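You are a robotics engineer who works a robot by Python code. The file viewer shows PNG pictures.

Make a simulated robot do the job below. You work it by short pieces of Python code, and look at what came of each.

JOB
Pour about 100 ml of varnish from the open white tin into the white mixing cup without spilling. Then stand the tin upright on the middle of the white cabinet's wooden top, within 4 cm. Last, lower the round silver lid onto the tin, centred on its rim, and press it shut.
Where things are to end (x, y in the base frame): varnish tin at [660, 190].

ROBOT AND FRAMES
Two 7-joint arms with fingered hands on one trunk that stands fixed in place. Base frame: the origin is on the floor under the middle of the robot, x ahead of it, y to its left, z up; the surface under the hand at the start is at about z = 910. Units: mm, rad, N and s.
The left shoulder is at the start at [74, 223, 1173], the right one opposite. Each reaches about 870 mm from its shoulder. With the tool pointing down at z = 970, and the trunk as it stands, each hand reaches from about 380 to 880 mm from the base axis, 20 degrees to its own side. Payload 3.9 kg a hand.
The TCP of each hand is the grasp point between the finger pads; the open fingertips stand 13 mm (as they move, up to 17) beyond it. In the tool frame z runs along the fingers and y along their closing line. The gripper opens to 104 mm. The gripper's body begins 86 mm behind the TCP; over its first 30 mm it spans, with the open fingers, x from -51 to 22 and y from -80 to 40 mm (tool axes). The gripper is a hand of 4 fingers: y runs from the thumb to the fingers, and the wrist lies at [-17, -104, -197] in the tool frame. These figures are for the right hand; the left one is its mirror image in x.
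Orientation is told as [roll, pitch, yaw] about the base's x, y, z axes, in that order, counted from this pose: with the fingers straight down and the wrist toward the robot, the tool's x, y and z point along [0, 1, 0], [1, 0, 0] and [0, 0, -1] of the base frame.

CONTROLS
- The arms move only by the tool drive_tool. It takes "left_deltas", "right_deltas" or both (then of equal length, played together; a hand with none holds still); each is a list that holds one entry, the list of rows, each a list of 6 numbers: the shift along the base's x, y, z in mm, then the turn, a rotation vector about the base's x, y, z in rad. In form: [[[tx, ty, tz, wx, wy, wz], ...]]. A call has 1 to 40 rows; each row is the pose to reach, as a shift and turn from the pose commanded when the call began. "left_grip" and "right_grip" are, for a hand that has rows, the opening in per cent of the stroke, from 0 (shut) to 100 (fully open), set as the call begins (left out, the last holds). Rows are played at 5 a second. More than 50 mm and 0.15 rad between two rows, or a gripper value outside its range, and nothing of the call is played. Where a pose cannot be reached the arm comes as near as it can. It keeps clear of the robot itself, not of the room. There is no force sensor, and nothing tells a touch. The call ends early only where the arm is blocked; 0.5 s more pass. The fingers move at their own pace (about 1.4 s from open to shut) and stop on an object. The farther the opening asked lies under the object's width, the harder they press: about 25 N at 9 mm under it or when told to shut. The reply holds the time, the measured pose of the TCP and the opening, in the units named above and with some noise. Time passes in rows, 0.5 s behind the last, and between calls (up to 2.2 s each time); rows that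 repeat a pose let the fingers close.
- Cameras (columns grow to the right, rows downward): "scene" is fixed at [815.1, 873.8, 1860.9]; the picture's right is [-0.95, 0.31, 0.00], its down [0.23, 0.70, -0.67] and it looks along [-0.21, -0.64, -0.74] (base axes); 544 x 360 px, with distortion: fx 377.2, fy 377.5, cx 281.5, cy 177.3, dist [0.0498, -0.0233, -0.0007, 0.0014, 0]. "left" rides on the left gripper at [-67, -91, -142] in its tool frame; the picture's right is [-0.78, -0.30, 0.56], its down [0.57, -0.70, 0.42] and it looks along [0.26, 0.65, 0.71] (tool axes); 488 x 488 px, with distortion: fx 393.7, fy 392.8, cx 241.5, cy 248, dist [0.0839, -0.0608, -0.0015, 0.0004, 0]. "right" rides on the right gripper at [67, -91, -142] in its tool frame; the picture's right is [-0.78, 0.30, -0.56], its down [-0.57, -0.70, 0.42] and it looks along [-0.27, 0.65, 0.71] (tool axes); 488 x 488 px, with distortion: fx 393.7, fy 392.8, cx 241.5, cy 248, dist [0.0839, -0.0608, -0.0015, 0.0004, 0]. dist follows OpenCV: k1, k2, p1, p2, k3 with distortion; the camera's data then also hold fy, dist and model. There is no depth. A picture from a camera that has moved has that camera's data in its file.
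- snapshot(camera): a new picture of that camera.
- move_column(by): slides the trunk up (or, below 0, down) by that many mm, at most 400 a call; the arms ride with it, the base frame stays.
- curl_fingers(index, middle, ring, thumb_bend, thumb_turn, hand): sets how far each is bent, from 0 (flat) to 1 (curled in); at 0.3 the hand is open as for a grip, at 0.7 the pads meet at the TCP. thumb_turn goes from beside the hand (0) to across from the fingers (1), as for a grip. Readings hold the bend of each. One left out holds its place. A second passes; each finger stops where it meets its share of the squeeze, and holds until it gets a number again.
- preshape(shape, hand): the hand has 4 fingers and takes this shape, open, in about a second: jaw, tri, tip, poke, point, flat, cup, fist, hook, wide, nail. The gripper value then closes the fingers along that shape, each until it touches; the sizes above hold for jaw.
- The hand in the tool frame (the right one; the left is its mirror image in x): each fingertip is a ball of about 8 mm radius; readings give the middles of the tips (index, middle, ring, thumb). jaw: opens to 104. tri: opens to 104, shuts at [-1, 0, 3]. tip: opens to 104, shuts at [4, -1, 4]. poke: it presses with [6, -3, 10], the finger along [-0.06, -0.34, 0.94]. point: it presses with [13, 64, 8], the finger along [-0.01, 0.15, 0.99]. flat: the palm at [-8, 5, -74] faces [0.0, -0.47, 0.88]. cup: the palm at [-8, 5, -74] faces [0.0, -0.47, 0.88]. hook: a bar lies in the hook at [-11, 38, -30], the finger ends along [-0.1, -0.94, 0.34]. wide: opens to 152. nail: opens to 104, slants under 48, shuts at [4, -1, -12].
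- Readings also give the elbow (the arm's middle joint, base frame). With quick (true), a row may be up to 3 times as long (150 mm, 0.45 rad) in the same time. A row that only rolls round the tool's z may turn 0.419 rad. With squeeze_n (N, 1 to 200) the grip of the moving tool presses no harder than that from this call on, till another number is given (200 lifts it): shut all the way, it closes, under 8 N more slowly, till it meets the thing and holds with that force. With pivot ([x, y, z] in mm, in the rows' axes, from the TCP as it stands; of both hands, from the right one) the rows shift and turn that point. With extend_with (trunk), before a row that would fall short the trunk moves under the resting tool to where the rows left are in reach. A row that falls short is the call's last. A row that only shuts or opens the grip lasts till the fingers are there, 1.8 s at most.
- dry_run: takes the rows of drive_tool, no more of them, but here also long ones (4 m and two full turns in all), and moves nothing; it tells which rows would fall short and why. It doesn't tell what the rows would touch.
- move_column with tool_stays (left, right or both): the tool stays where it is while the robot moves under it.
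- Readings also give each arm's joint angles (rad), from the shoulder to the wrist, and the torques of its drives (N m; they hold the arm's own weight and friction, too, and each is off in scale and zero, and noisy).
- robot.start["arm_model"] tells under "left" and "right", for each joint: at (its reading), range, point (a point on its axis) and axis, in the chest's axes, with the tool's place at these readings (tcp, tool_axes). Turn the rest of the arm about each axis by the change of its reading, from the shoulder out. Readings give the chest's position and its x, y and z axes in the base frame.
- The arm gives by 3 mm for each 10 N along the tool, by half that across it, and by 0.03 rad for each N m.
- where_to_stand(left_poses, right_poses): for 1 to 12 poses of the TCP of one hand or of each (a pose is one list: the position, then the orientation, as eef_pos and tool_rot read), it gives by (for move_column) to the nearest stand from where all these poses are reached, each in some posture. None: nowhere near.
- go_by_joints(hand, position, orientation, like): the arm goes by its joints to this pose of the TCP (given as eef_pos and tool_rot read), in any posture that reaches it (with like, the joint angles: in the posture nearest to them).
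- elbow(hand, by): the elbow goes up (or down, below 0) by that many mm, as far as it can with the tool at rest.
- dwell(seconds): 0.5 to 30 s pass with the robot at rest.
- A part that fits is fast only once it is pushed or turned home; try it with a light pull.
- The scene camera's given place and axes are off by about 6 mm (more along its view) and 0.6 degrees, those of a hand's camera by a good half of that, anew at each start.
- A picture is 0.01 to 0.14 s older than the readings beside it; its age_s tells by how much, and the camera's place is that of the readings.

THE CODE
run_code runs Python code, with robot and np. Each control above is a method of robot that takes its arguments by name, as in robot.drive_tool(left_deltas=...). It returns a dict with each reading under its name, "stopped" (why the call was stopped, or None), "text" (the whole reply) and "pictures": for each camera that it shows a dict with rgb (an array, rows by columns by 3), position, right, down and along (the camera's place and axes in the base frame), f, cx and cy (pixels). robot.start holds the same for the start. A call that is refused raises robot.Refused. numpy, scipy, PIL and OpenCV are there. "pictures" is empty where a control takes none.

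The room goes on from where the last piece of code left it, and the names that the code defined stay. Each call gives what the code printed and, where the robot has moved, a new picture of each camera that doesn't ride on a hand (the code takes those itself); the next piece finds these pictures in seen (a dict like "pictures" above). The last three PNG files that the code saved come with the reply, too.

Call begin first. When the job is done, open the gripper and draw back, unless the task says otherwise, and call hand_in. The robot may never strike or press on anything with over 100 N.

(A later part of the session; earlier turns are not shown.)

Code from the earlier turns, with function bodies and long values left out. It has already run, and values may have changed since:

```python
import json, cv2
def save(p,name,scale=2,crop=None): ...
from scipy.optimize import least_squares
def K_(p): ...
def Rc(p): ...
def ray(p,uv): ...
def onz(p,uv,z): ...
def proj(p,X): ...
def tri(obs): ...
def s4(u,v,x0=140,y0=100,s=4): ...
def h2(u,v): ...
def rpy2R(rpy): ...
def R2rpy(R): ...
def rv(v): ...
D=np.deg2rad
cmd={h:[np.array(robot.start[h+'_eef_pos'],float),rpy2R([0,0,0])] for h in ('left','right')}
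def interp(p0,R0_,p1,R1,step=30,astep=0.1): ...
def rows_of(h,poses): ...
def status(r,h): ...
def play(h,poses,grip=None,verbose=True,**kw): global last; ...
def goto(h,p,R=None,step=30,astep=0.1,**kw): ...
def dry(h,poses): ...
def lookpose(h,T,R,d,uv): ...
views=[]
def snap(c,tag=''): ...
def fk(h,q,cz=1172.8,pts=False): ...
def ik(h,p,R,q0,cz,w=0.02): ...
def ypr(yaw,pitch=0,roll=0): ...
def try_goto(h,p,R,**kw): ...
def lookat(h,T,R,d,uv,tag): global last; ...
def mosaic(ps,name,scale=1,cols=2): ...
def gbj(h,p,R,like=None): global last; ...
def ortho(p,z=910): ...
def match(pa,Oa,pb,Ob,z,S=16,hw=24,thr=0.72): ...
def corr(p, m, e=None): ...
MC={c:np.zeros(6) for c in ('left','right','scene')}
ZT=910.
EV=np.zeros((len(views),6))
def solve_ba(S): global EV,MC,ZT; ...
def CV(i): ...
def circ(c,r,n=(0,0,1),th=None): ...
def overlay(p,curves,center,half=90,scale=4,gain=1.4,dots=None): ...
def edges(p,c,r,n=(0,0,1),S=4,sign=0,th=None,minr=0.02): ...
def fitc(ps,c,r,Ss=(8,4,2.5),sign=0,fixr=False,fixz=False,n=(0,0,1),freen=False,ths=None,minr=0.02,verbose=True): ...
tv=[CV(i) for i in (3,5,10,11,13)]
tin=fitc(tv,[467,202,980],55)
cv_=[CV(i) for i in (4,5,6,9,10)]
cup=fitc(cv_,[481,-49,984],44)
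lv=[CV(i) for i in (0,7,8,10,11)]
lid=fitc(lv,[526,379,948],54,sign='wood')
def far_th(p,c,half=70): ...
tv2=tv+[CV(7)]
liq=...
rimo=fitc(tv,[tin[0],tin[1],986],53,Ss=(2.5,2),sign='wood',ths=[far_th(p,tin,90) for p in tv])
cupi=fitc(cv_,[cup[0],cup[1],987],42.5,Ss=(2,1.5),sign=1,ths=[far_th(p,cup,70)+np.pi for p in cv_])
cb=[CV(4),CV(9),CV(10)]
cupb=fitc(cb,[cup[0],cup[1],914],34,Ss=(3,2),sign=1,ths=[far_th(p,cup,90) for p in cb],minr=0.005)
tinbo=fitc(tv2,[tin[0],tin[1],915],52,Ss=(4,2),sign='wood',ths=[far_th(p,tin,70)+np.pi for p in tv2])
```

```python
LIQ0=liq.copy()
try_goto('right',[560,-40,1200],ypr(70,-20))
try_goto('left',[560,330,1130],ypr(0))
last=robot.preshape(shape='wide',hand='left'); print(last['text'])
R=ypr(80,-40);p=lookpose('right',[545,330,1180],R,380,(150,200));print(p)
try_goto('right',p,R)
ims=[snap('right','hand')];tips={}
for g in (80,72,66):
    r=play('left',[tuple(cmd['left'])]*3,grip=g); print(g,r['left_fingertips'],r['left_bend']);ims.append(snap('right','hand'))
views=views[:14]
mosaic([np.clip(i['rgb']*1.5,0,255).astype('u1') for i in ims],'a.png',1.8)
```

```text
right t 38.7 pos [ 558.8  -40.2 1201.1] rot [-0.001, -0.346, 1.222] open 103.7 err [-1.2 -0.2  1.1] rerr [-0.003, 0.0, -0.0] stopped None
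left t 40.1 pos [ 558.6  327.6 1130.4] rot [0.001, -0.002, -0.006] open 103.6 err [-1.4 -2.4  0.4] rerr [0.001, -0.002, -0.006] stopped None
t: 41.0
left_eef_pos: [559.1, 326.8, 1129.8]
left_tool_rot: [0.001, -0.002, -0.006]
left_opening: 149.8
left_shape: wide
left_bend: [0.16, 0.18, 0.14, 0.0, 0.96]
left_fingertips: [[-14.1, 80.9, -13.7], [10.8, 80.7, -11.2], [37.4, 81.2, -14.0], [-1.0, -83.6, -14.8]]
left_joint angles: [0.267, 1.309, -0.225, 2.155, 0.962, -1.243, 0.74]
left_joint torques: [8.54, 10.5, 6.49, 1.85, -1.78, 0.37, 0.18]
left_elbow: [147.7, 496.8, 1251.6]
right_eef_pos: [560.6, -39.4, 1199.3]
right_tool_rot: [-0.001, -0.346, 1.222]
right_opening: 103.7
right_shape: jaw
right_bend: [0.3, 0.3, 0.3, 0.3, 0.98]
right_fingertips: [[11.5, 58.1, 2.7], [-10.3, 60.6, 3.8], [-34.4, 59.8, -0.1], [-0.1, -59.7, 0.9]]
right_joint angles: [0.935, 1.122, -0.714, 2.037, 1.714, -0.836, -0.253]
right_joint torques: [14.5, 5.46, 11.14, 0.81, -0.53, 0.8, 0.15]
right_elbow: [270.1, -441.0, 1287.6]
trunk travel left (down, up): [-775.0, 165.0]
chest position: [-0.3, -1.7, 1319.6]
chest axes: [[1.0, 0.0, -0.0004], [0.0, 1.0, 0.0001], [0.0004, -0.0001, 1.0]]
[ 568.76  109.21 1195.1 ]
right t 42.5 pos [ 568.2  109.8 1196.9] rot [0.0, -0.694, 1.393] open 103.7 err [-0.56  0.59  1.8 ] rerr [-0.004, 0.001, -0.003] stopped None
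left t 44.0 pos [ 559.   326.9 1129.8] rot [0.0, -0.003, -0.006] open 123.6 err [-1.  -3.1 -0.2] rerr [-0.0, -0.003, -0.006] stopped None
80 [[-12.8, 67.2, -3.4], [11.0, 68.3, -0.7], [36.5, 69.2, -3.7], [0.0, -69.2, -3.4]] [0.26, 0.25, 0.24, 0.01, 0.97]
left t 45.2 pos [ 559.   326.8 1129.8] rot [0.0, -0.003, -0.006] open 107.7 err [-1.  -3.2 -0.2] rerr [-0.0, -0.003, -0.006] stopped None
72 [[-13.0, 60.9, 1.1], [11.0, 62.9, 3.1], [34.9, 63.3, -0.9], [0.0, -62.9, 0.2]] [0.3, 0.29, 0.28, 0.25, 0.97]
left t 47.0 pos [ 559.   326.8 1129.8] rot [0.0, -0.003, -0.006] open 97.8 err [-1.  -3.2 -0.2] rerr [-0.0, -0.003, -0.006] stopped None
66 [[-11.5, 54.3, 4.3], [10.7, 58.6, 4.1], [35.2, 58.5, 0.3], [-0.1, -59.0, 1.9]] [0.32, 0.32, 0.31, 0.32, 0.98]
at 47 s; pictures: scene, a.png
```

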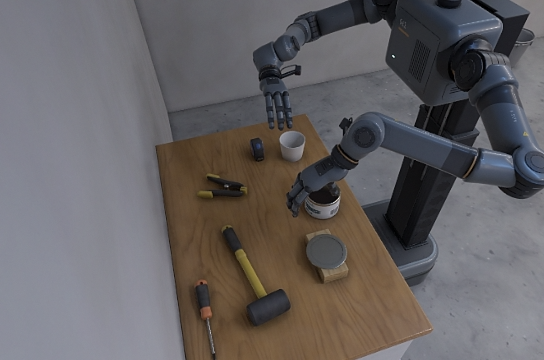

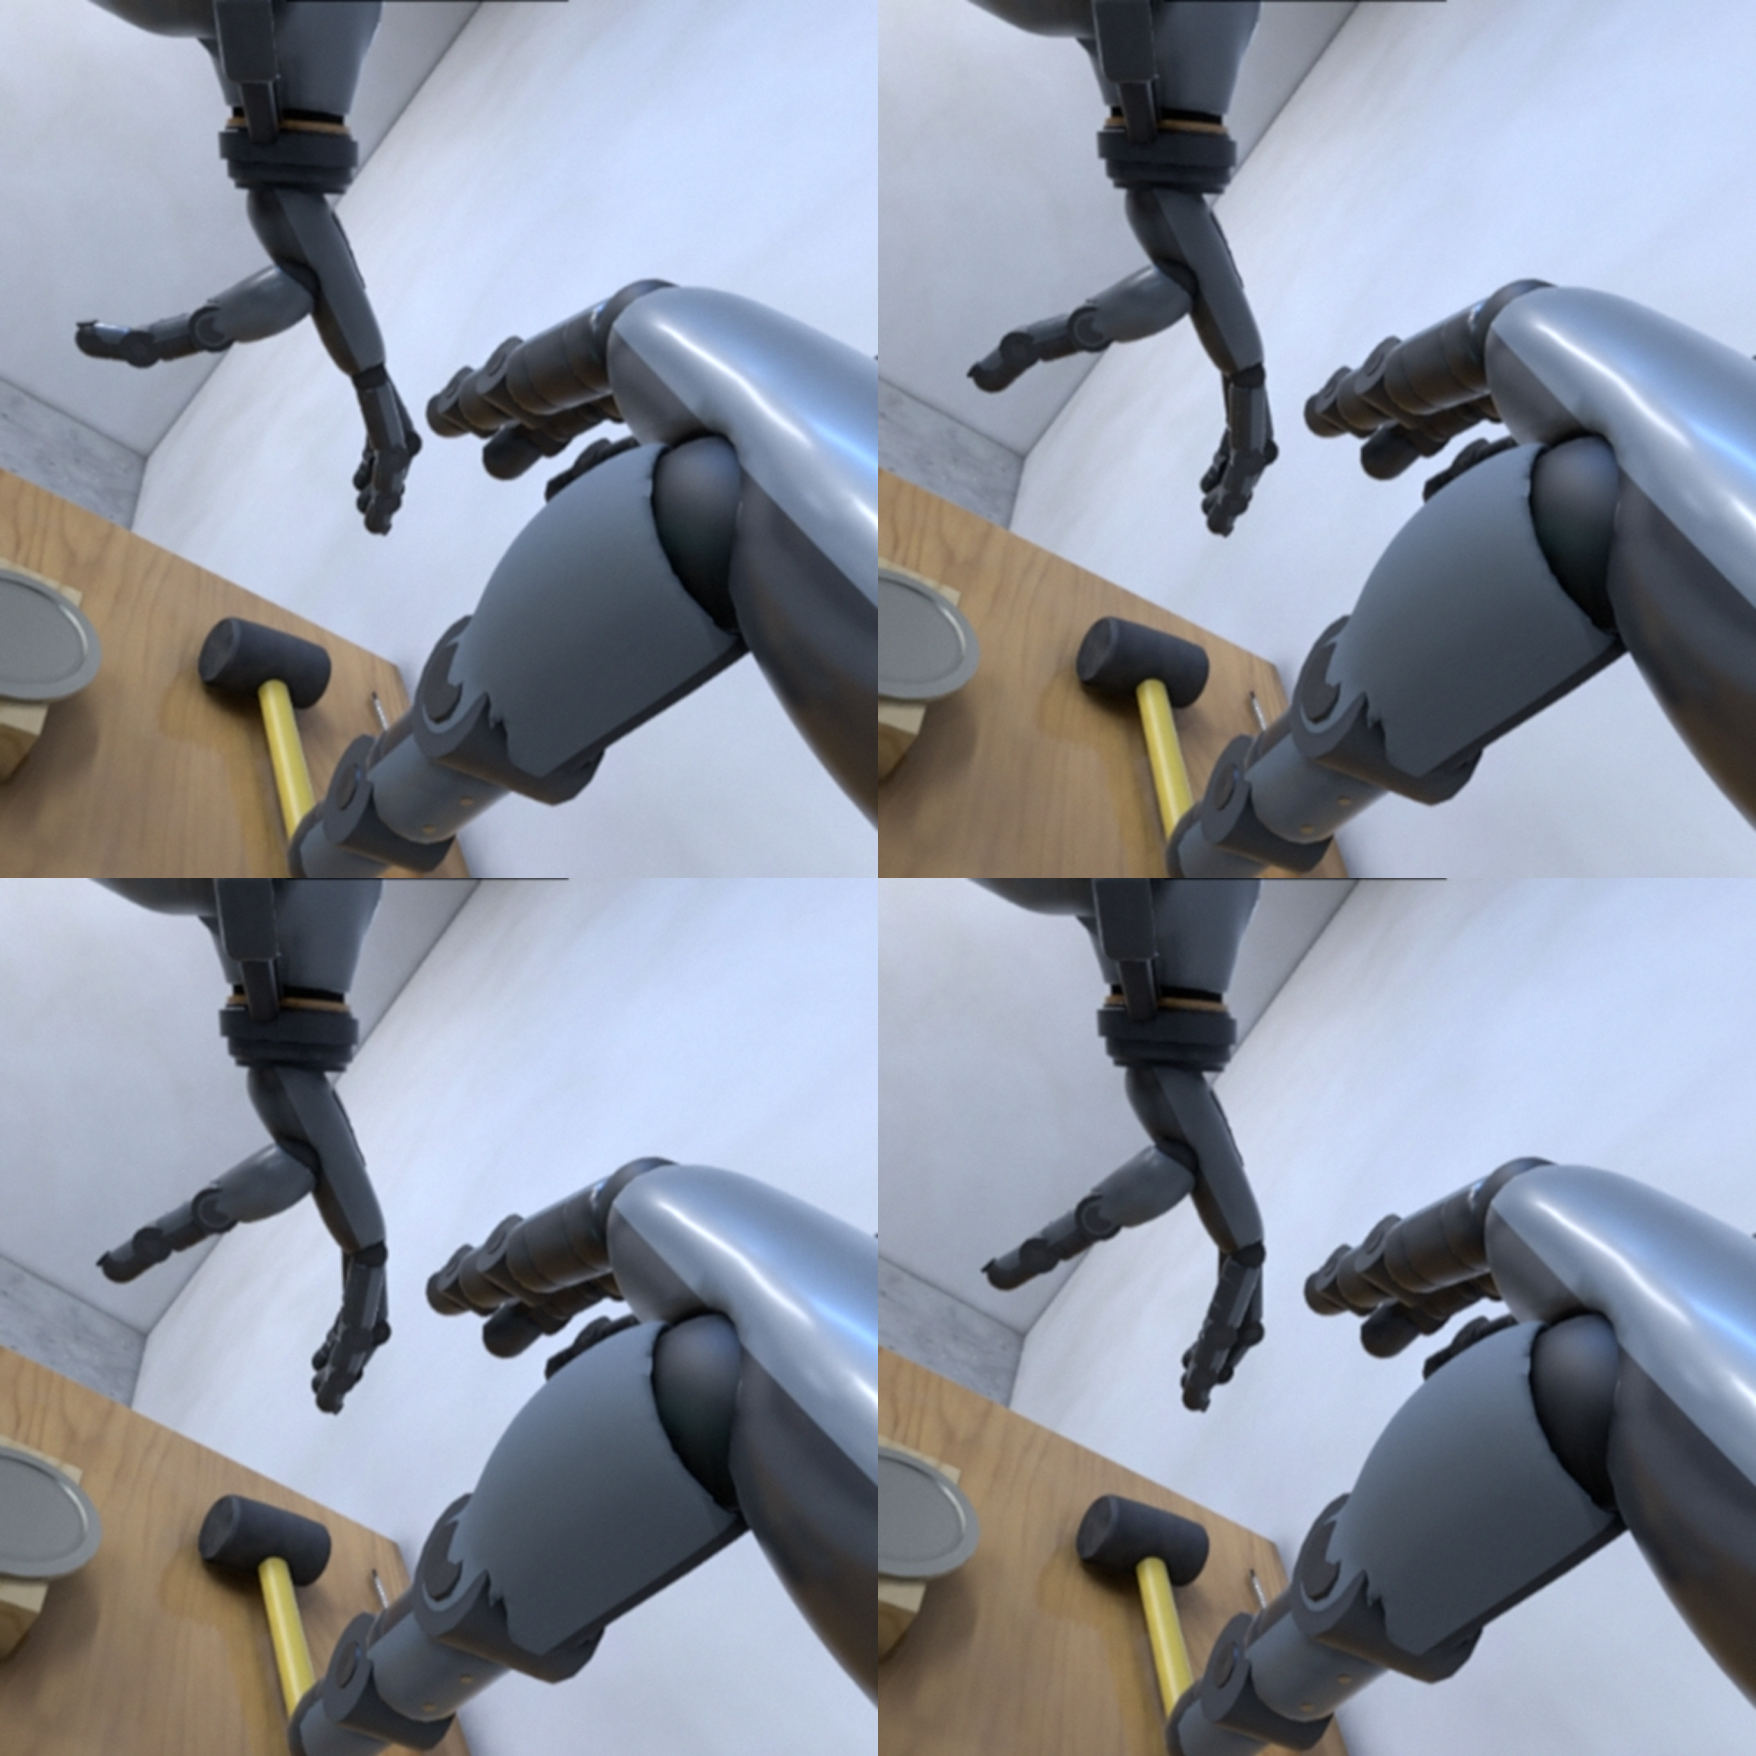

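```python
def planeview(p,org,ax,ay,rx,ry,s=4,gain=1.6):
    a,b=np.meshgrid(np.arange(rx[0],rx[1],1/s),np.arange(ry[0],ry[1],1/s))
    P=org+a.reshape(-1,1)*ax+b.reshape(-1,1)*ay
    Xc=(P-p['position'])@Rc(p).T
    x=Xc[:,0]/Xc[:,2];y=Xc[:,1]/Xc[:,2];r2=x*x+y*y;k1,k2,p1,p2,_=p['dist'];g=1+k1*r2+k2*r2*r2
    u=p['f']*(x*g+2*p1*x*y+p2*(r2+2*x*x))+p['cx'];v=p['fy']*(y*g+p1*(r2+2*y*y)+2*p2*x*y)+p['cy']
    im=cv2.remap(p['rgb'],u.reshape(a.shape).astype('f4'),v.reshape(a.shape).astype('f4'),cv2.INTER_CUBIC)
    im=np.clip(im*gain,0,255).astype('u1');o=im.copy()
    for k in range(int(np.ceil(rx[0]/20))*20,rx[1],20): cv2.line(o,(int((k-rx[0])*s),0),(int((k-rx[0])*s),im.shape[0]),(255,0,0) if k==0 else (0,160,0),1)
    for k in range(int(np.ceil(ry[0]/20))*20,ry[1],20): cv2.line(o,(0,int((k-ry[0])*s)),(im.shape[1],int((k-ry[0])*s)),(255,0,0) if k==0 else (0,160,0),1)
    return cv2.addWeighted(im,.5,o,.5,0)
pt=np.array(last['left_eef_pos']);Rt=rpy2R(last['left_tool_rot'])
out=[]
for i in ims:
    im=planeview(corr(i,MC['right']),pt-4*Rt[:,0],Rt[:,1],Rt[:,2],(-110,110),(-130,60))
    cv2.circle(im,(440,520),210,(255,255,0),1);out.append(im)
mosaic(out,'a.png')
```

```text
at 47 s; pictures: a.png
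```

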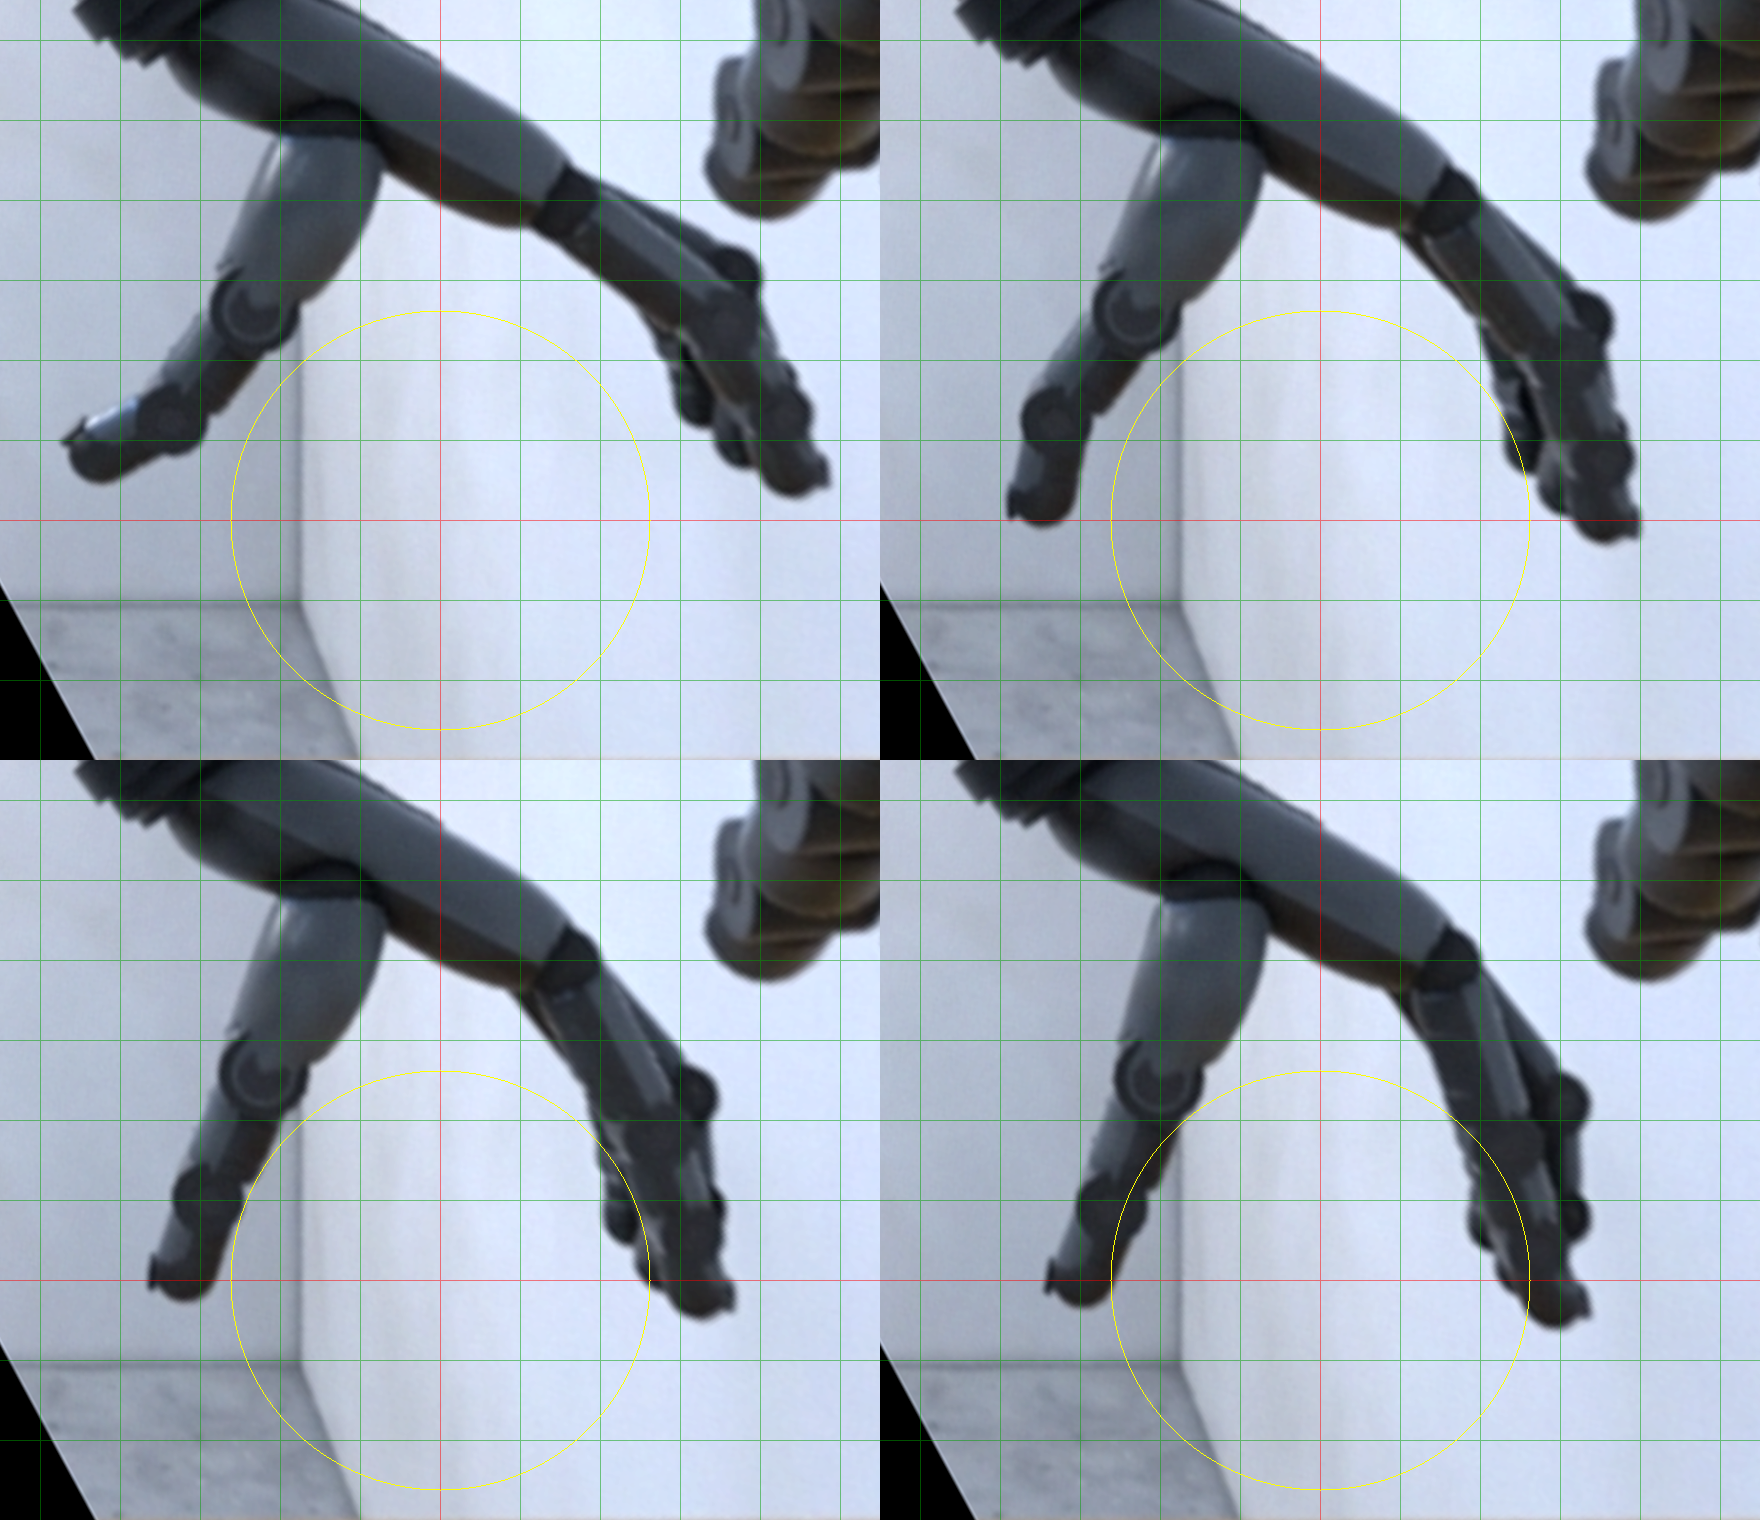

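```python
R=ypr(35,0);pr=lookpose('right',[482,-30,970],R,400,(130,220));print(pr)
try_goto('right',pr,R)
def side(psi,al):
    psi=D(psi);al=D(al);z=np.array([np.cos(al)*np.cos(psi),np.cos(al)*np.sin(psi),-np.sin(al)]);y=np.array([-np.sin(psi),np.cos(psi),0])
    return np.c_[np.cross(y,z),y,z]
TIN=np.array([469.7,203.1,986.]);CUP=np.array([481.8,-49.6,986.3])
q0=np.array(last['left_joint angles'])
for cz in (1250,1320,1400):
  print('cz',cz)
  q=q0
  for name,p,R in (('grasp',[475,208,962],side(-50,25)),('lift',[475,150,1060],side(-70,25)),('pour0',[470,35,1060],side(-75,55)),('pour1',[470,20,1060],side(-75,70)),('place',[660,190,962],side(-30,25))):
    q,e,a=ik('left',np.array(p,float),R,q,cz);P=fk('left',q,cz,True)[2]
    print(name,q,round(e,1),round(a,3),'elbow',P[3],'wrist',P[5])
# other things
Sc=CV(2)
print('block',onz(Sc,[s4(664,540),s4(752,517),s4(832,677),s4(735,703)],945))
print('clamp',onz(Sc,[s4(430,360),s4(232,378),s4(266,300)],925),'mallet',onz(Sc,[s4(345,500),s4(405,625),s4(600,815),s4(565,758)],935))
```

```text
[ 400.65 -166.88 1150.85]
NOT right [ 400.65 -166.88 1150.85] right hand would fall short: row 8, 9 (row 8: joint 4, 6 at its end (1 is at the shoulder); short by 32.0 mm and 0.105 rad; another posture of the arm reaches the last pose; with extend_with the robot looks for a place from which the rows are in reach)
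cz 1250
grasp [-0.57  0.09 -0.17  2.36  0.27 -0.6   1.06] 0.0 0.0 elbow [-67.68 235.43 991.81] wrist [ 276.04  282.85 1029.85]
lift [-0.35  1.02 -0.24  2.48  0.32 -0.46  1.81] 0.2 0.001 elbow [  13.37  464.17 1097.45] wrist [ 313.69  288.39 1127.62]
pour0 [ 0.24  0.57 -0.65  2.48  0.17 -1.5   1.5 ] 0.1 0.0 elbow [ 166.34  358.82 1010.73] wrist [ 336.52  130.13 1211.29]
pour1 [ 0.49  0.49 -0.78  2.39  0.18 -1.82  1.48] 0.0 0.0 elbow [ 233.46  327.28 1029.43] wrist [ 347.69   73.15 1238.9 ]
place [ 0.11  0.4  -0.47  1.73 -0.59 -0.79  2.4 ] 0.0 0.0 elbow [131.56 322.07 983.57] wrist [ 447.45  192.2  1029.96]
cz 1320
grasp [-0.57  0.05 -0.15  2.19  0.42 -0.45  0.86] 0.0 0.0 elbow [ -67.43  224.67 1061.37] wrist [ 276.03  282.85 1029.85]
lift [-0.42  0.31 -0.14  2.4   0.68 -0.76  0.89] 0.0 0.0 elbow [ -30.06  303.75 1058.2 ] wrist [ 313.55  288.29 1127.84]
pour0 [-0.08  0.19 -0.6   2.35 -0.08 -1.34  1.1 ] 0.0 0.0 elbow [  69.47  261.04 1032.03] wrist [ 336.45  130.18 1211.32]
pour1 [ 0.11  0.14 -0.71  2.25 -0.23 -1.62  1.09] 0.0 0.0 elbow [ 124.99  243.23 1035.16] wrist [ 347.69   73.14 1238.91]
place [ 0.05 -0.37  0.11  1.53 -0.67 -0.33  1.61] 0.1 0.001 elbow [ 111.34  120.41 1051.18] wrist [ 447.43  192.35 1029.97]
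cz 1400
grasp [-0.52  0.09 -0.15  1.96  0.64 -0.27  0.66] 0.0 0.0 elbow [ -55.15  237.02 1136.07] wrist [ 276.03  282.84 1029.85]
lift [-0.45  0.33 -0.19  2.21  0.8  -0.57  0.71] 0.0 0.0 elbow [ -37.17  305.34 1141.32] wrist [ 313.56  288.3  1127.84]
pour0 [-0.26  0.06 -0.57  2.19 -0.14 -1.08  0.94] 0.0 0.0 elbow [  16.75  223.25 1114.06] wrist [ 336.45  130.19 1211.32]
pour1 [-0.13  0.   -0.68  2.09 -0.37 -1.33  0.95] 0.0 0.0 elbow [  55.16  205.17 1110.4 ] wrist [ 347.69   73.14 1238.91]
place [ 0.12 -0.37  0.34  1.21 -1.31 -0.02  2.21] 1.8 0.023 elbow [ 127.6   125.64 1131.99] wrist [ 448.42  196.31 1035.1 ]
block [[562.97 309.79 945.  ]
 [495.12 311.14 945.  ]
 [494.26 446.95 945.  ]
 [563.13 444.53 945.  ]]
clamp [[678.2   73.5  925.  ]
 [835.12  41.37 925.  ]
 [793.58 -35.44 925.  ]] mallet [[774.12 195.47 935.  ]
 [756.69 312.9  935.  ]
 [671.3  485.03 935.  ]
 [680.67 441.66 935.  ]]
at 47 s; pictures: scene
```

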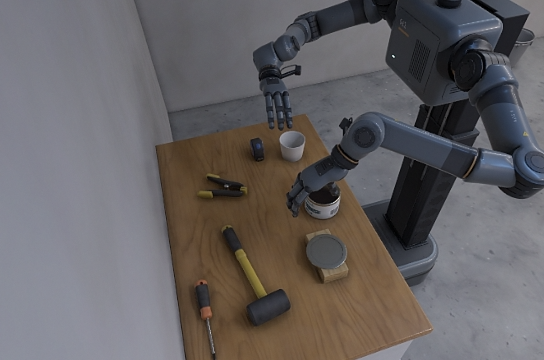

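```python
R=ypr(65,-5);pr=lookpose('right',[482,-30,970],R,400,(130,260));print(pr)
try_goto('right',pr,R)
def chain(h,keys,step=45,astep=0.13):
    p,R=cmd[h];out=[]
    for p1,R1 in keys:
        out+=interp(p,R,np.array(p1,float),R1,step,astep);p,R=out[-1]
    return out
keys=[([470,250,1130],side(-55,40)),([475,208,1060],side(-55,25)),([475,208,962],side(-55,25)),([475,208,1040],side(-55,25)),([470,60,1060],side(-75,25)),([470,35,1060],side(-75,55)),([470,20,1060],side(-75,70)),([470,60,1060],side(-75,25)),([660,190,1040],side(-45,25)),([660,190,962],side(-45,25))]
dry('left',chain('left',keys,70,0.25));print(len(chain('left',keys,70,0.25)))
```

```text
[ 463.99 -170.5  1157.08]
right t 49.2 pos [ 463.  -168.9 1156. ] rot [0.0, -0.091, 1.135] open 103.7 err [-0.99  1.6  -1.08] rerr [0.003, -0.002, 0.001] stopped None
every row is in reach
left fingertips at the last pose, as now bent (base frame): [[705.0, 223.0, 971.0], [700.0, 231.0, 950.0], [690.0, 241.0, 930.0], [619.0, 146.0, 961.0]]
29
at 49 s; pictures: scene
```

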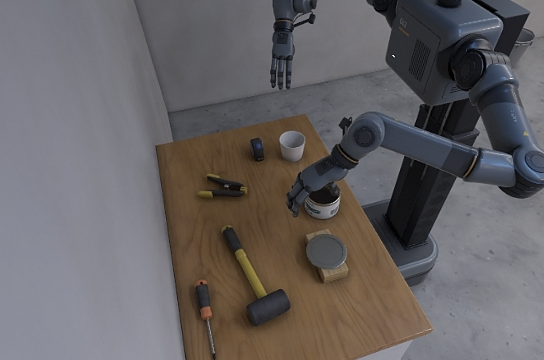

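```python
Rg=side(-55,25);zh=np.array([np.cos(D(-55)),np.sin(D(-55)),0]);yh=Rg[:,1]
Pg=np.r_[TIN[:2],961]+7*yh-2.5*zh
print(Pg)
play('left',chain('left',[([490,270,1130],side(-55,40)),(Pg-15*zh+[0,0,90],Rg)],30,0.1),grip=100)
print(last['left_joint angles'],last['left_elbow'],last['left_fingertips'],last['left_opening'])
a=snap('left');b=snap('right');mosaic([a,b],'a.png',1.8)
```

```text
[474.   209.16 961.  ]
left t 52.8 pos [ 464.7  220.1 1052. ] rot [-1.135, -0.007, 0.613] open 151.1 err [-0.7  -1.35  1.  ] rerr [0.004, -0.006, 0.002] stopped None
[-0.586, 0.504, -0.164, 2.391, 0.26, -0.463, 1.407] [-75.0, 347.0, 1098.9] [[-15.1, 82.6, -14.5], [10.7, 82.8, -12.2], [37.4, 83.3, -17.0], [1.1, -84.0, -14.0]] 151.1
at 53 s; pictures: scene, a.png
```

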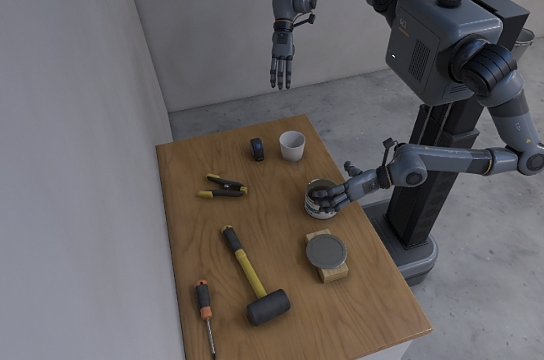

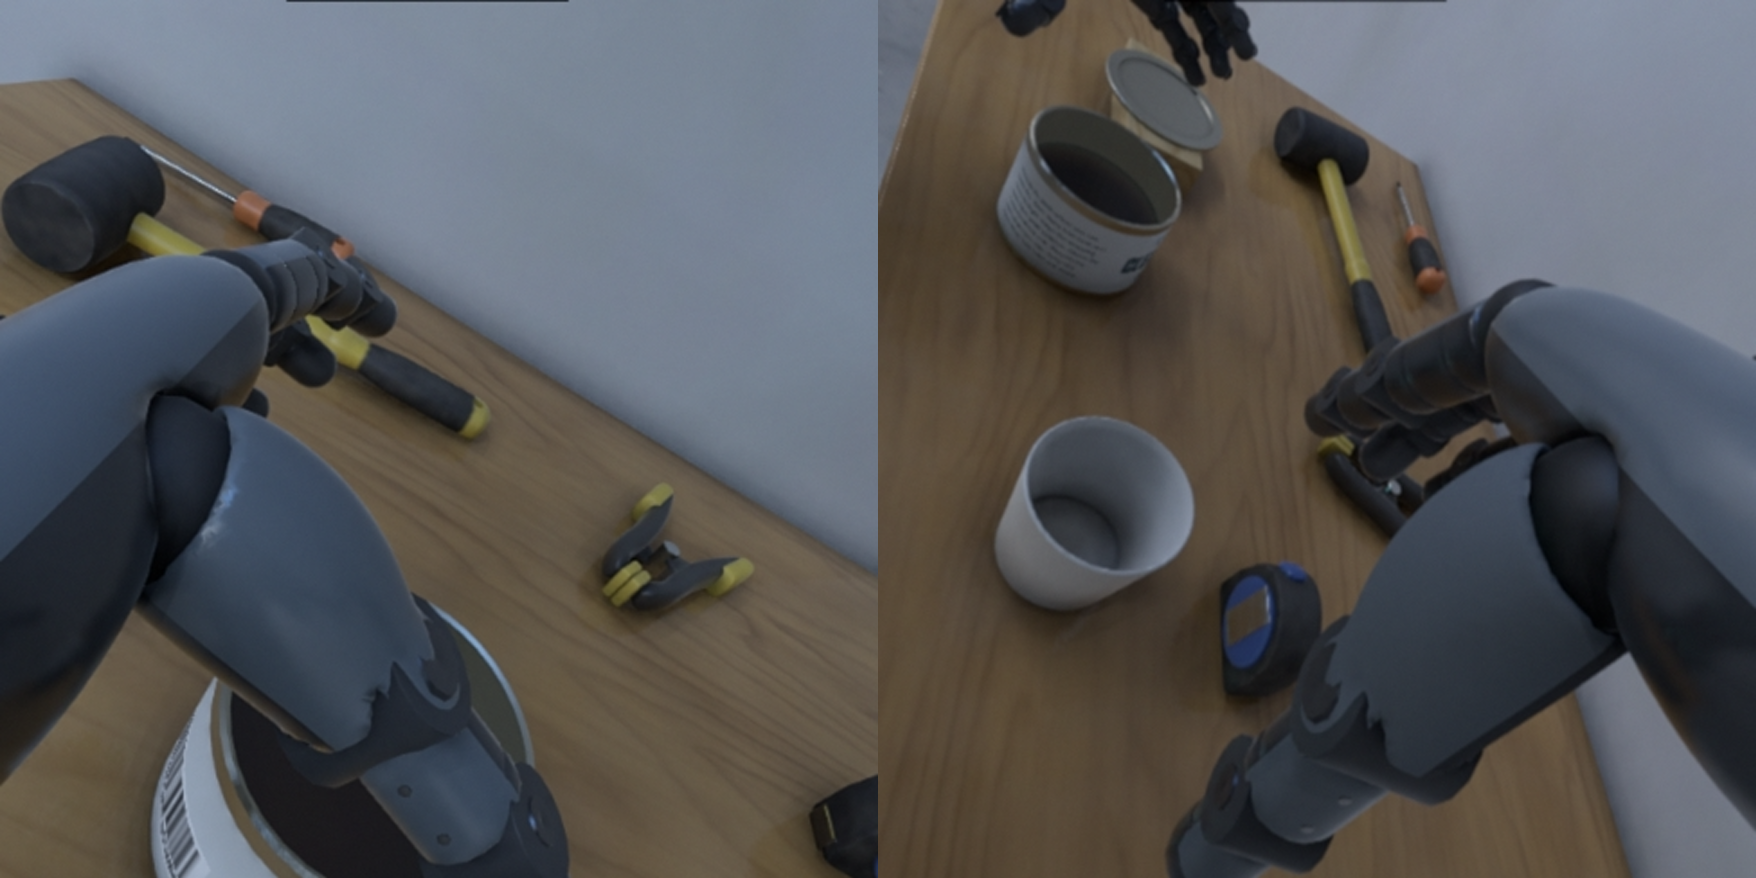

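```python
def m13(u,v,i,j): return ((u-634*j+.5)/1.3-.5,(v-634*i+.5)/1.3-.5)
print(tri([(CV(7),m13(517,864,1,0)),(CV(8),m13(1230,918,1,1)),(CV(3),h2(634,708)),(CV(5),m13(513,457,0,0))]))
print(tri([(CV(7),m13(413,884,1,0)),(CV(8),m13(1147,866,1,1)),(CV(3),h2(513,662)),(CV(5),m13(410,505,0,0))]))
Rg=side(-75,25);zh=np.array([np.cos(D(-75)),np.sin(D(-75)),0]);yh=Rg[:,1]
Pg=np.r_[TIN[:2],961]+7*yh-2.5*zh
play('left',chain('left',[(Pg-10*zh+[0,0,90],Rg)],30,0.1),grip=90)
print(last['left_joint angles'],last['left_elbow'],last['left_fingertips'],last['left_opening'])
R=ypr(80,-20);p=lookpose('right',[475,200,970],R,400,(150,200));print(p)
try_goto('right',p,R)
goto('left',Pg-10*zh+[0,0,40],step=15)
a=snap('left');b=snap('right');mosaic([a,b],'a.png',1.8)
```

```text
(array([495.58, 310.38, 948.19]), [np.float64(2.08421980648028), np.float64(0.5828868511573146), np.float64(2.704274134594602), np.float64(1.1530212715410846)])
(array([564.15, 310.7 , 945.63]), [np.float64(0.4381400050479434), np.float64(0.49625293979711466), np.float64(0.330656355165503), np.float64(1.2565315565008934)])
left t 54.1 pos [ 473.6  215.6 1052. ] rot [-1.135, 0.004, 0.261] open 137.0 err [ 0.37 -1.39  1.  ] rerr [-0.002, 0.004, -0.001] stopped None
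[-0.435, 1.21, -0.22, 2.274, 0.846, -0.093, 1.351] [10.8, 488.6, 1220.8] [[-14.2, 75.0, -8.8], [10.7, 76.5, -6.9], [36.6, 76.8, -10.0], [-0.8, -77.8, -7.6]] 137.0
[ 498.61  -20.06 1067.12]
right t 55.7 pos [ 497.3  -19.3 1065.9] rot [-0.002, -0.345, 1.396] open 103.7 err [-1.31  0.76 -1.22] rerr [-0.004, -0.001, -0.001] stopped None
left t 56.8 pos [ 471.8  216.  1000.2] rot [-1.137, 0.004, 0.261] open 137.1 err [-1.43 -0.99 -0.8 ] rerr [-0.003, 0.003, -0.001] stopped None
at 57 s; pictures: scene, a.png
```

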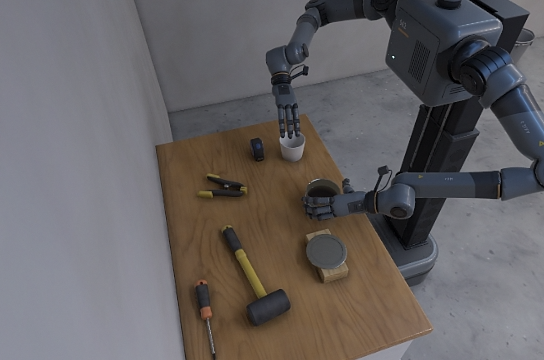

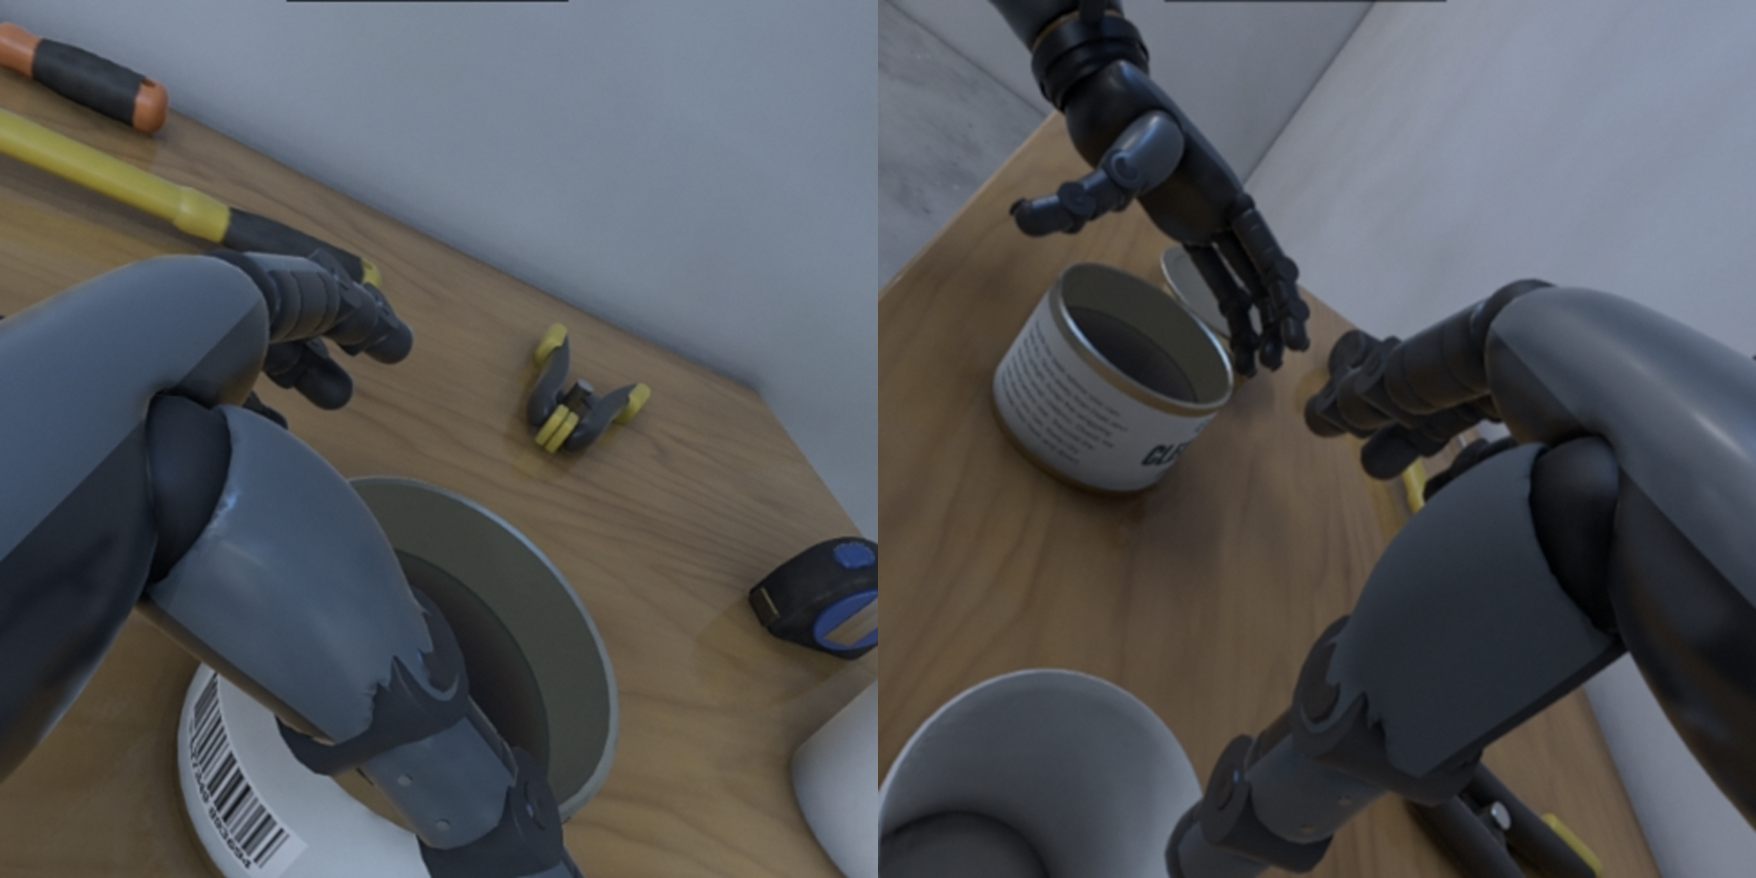

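```python
play('left',chain('left',[(Pg-8*zh+[0,0,15],Rg),(Pg-4*zh+[0,0,1],Rg),(Pg+[0.5,0.3,0.5],Rg)],8,0.1))
print(last['left_joint angles'],last['left_elbow'],last['left_fingertips'],last['left_opening'],last['left_joint torques'])
a=snap('left');b=snap('right');mosaic([a,b],'a.png',1.8)
fitc([CV(b)],TIN,49.5,Ss=(3,2),fixz=True,fixr=True)
```

```text
left t 58.6 pos [476.3 207.7 961.4] rot [-1.135, 0.004, 0.261] open 136.0 err [-0.01  0.07 -0.1 ] rerr [-0.002, 0.004, -0.001] stopped None
[-0.29, 1.089, -0.48, 2.065, 0.824, 0.017, 1.223] [27.8, 472.2, 1176.3] [[-14.2, 75.0, -8.8], [10.7, 76.5, -6.9], [36.6, 76.8, -10.0], [-0.8, -77.8, -7.6]] 136.0 [4.33, 7.7, 4.96, 4.65, -1.38, 0.76, 0.03]
circle [471.06 201.09 986.    49.5 ] tilt deg [0. 0.] n 76 mad 0.41
at 59 s; pictures: scene, a.png
```

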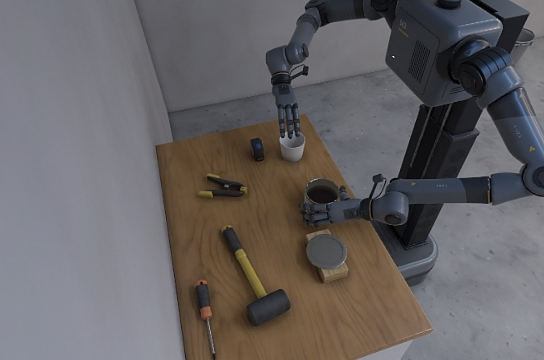

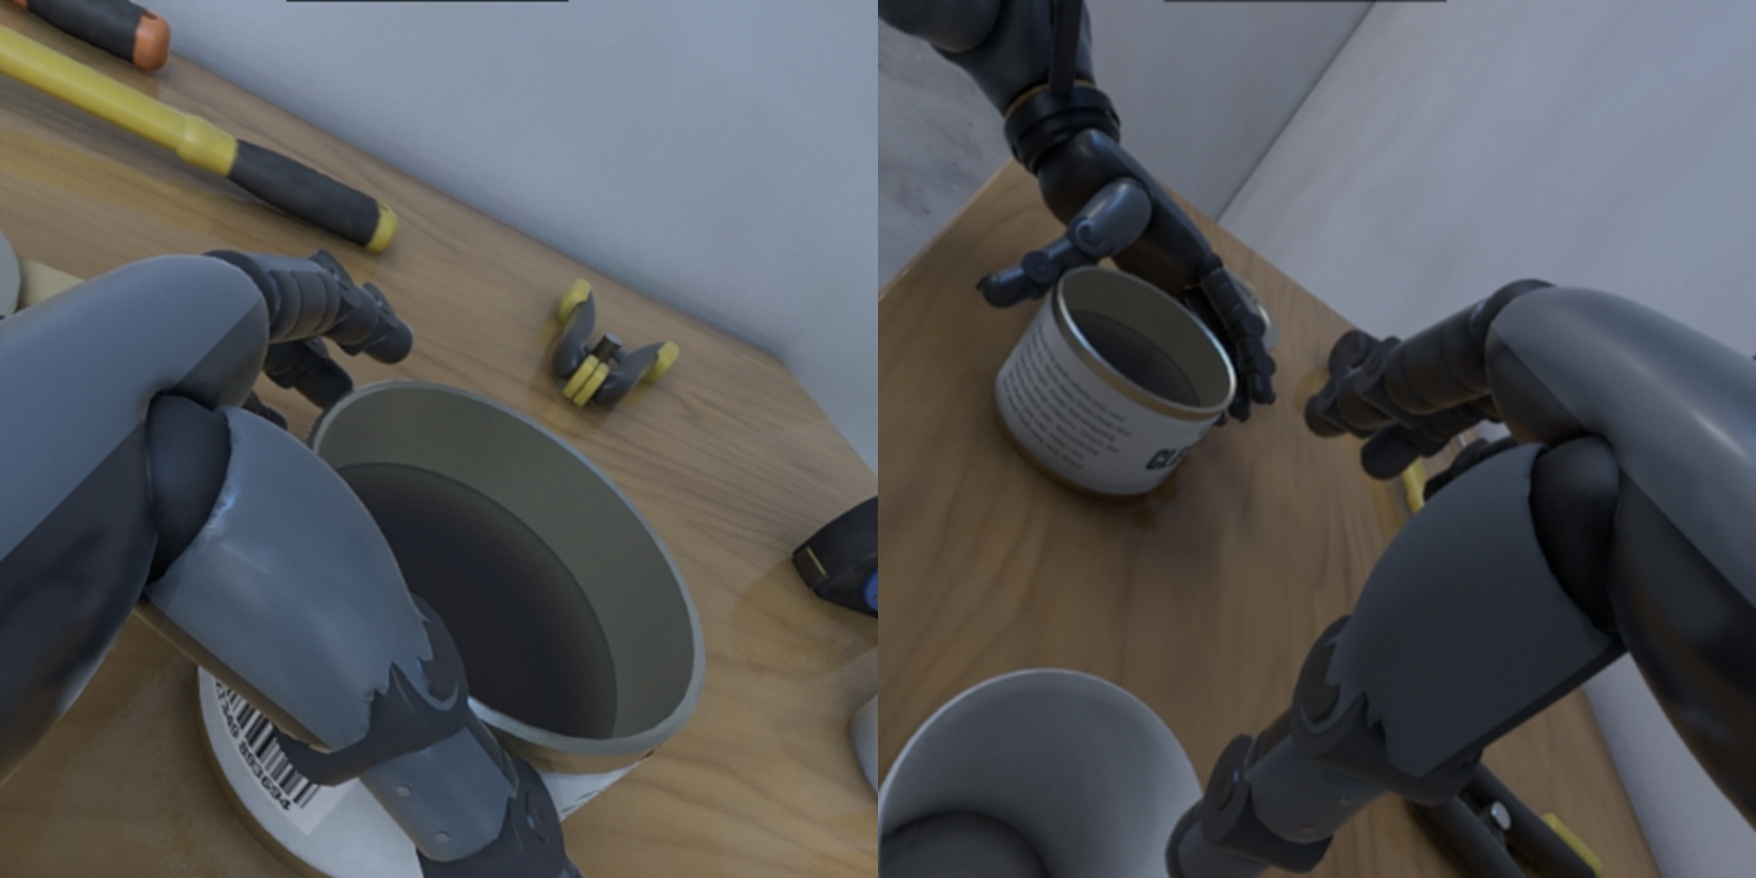

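```python
goto('left',cmd['left'][0]-1.0*zh)
r=play('left',[tuple(cmd['left'])]*3,grip=76);print(r['left_fingertips'],r['left_bend'])
r=play('left',[tuple(cmd['left'])]*6,grip=50);print(r['left_fingertips'],r['left_bend']);print(r['text'])
a=snap('left');b=snap('right');mosaic([a,b],'a.png',1.8)
t_=fitc([CV(b)],TIN,49.5,Ss=(6,3,2),fixz=True,fixr=True)
```

```text
left t 59.1 pos [476.2 209.  961.2] rot [-1.135, 0.004, 0.261] open 136.2 err [ 0.14  0.41 -0.3 ] rerr [-0.002, 0.004, -0.001] stopped None
left t 61.3 pos [476.2 208.8 961.1] rot [-1.135, 0.004, 0.261] open 114.0 err [ 0.14  0.21 -0.4 ] rerr [-0.002, 0.004, -0.001] stopped None
[[-13.0, 65.5, -1.2], [11.2, 66.5, 1.8], [34.8, 64.9, -1.5], [-0.7, -66.3, -1.7]] [0.27, 0.27, 0.26, 0.15, 0.97]
left t 63.5 pos [475.7 209.4 962.5] rot [-1.136, 0.009, 0.259] open 100.2 err [-0.36  0.81  1.  ] rerr [-0.004, 0.008, -0.003] stopped None
[[-12.3, 57.3, 2.9], [11.3, 52.1, 4.4], [34.2, 51.7, 0.0], [0.2, -59.8, 0.2]] [0.3, 0.36, 0.37, 0.3, 0.98]
t: 63.5
left_eef_pos: [475.7, 209.4, 962.5]
left_tool_rot: [-1.136, 0.009, 0.259]
left_opening: 100.2
left_shape: wide
left_bend: [0.3, 0.36, 0.37, 0.3, 0.98]
left_fingertips: [[-12.3, 57.3, 2.9], [11.3, 52.1, 4.4], [34.2, 51.7, 0.0], [0.2, -59.8, 0.2]]
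left_joint angles: [-0.288, 1.103, -0.482, 2.066, 0.833, 0.019, 1.23]
left_joint torques: [3.84, 7.89, 4.03, 4.13, -1.42, 0.44, -0.22]
left_elbow: [26.4, 474.7, 1178.2]
right_eef_pos: [497.0, -19.4, 1065.9]
right_tool_rot: [-0.002, -0.345, 1.394]
right_opening: 103.7
right_shape: jaw
right_bend: [0.3, 0.3, 0.3, 0.3, 0.98]
right_fingertips: [[11.5, 58.1, 2.7], [-10.3, 60.6, 3.8], [-34.4, 59.8, -0.1], [-0.1, -59.7, 0.9]]
right_joint angles: [0.689, 1.047, -0.813, 2.101, 1.642, -0.735, -0.517]
right_joint torques: [12.87, 4.95, 10.36, 2.93, -0.35, 0.67, 0.16]
right_elbow: [244.6, -442.7, 1224.2]
left joints allow a turn about the tool's z of: [5.585, -2.618]
trunk travel left (down, up): [-775.0, 165.0]
chest position: [0.3, -0.2, 1320.1]
chest axes: [[1.0, 0.0, 0.0001], [0.0, 1.0, -0.0003], [-0.0001, 0.0003, 1.0]]
circle [472.83 199.28 986.    49.5 ] tilt deg [0. 0.] n 85 mad 1.14
at 64 s; pictures: scene, a.png
```

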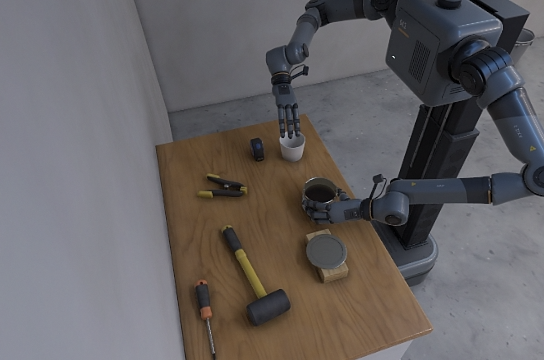

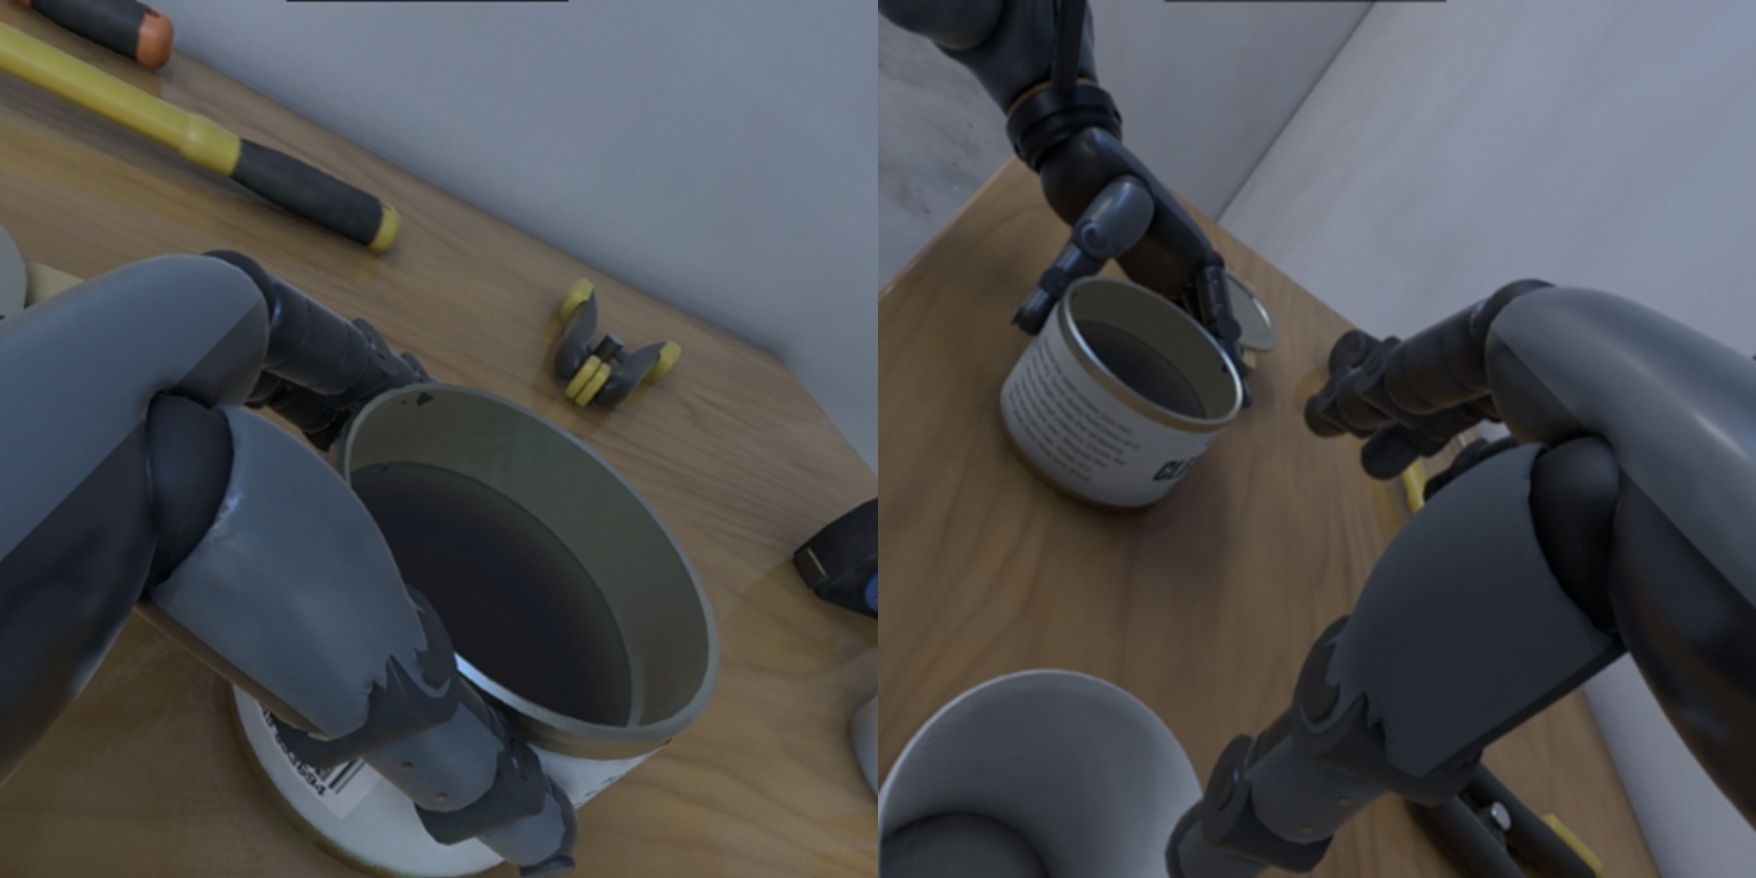

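```python
def tinfit(ps,c0,n0=(0,0,1),Ss=(6,3,2),ths=None):
    return fitc(ps,c0,49.5,Ss=Ss,fixr=True,n=n0,freen=True,ths=ths)
A,B=CV(a),CV(b)
t_=tinfit([B,A],[473.5,194,986],ths=[None,far_th(A,[473,194],100)+0.3])
l_=fitc([B,A],[t_[0],t_[1],956.4],49.45,Ss=(4,2),sign=1,fixr=True,ths=[far_th(B,t_,70),far_th(A,t_,70)])
mosaic([overlay(p,[circ(t_[:3],49.5,(t_[4],t_[5],1)),circ(l_[:3],49.45)],t_[:3]-[0,0,20],h,450/h) for p,h in((A,180),(B,90))],'a.png')
pt=np.array(last['left_eef_pos']);Rt=rpy2R(last['left_tool_rot'])
for f in last['left_fingertips']:
    w=pt+Rt@f;d=w[:2]-t_[:2];print(w,np.linalg.norm(d),'along',d@zh[:2],'across',d@yh[:2])
```

```text
circle [475.4  194.76 987.44  49.5 ] tilt deg [ 0.22 -1.6 ] n 159 mad 0.38
circle [476.64 194.78 956.32  49.45] tilt deg [0. 0.] n 117 mad 0.16
[533.17 216.55 971.92] 61.743298035990925 along -6.090414178814432 across 61.44218182561306
[525.76 223.46 949.93] 57.959566621960754 along -14.685984388227485 across 56.068112377306285
[521.71 236.49 931.02] 62.341918620100394 along -28.324201232594866 across 55.53606433454474
[417.92 193.99 962.77] 57.48705052054044 along -14.13253742885279 across -55.722817259837505
at 64 s; pictures: a.png
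```

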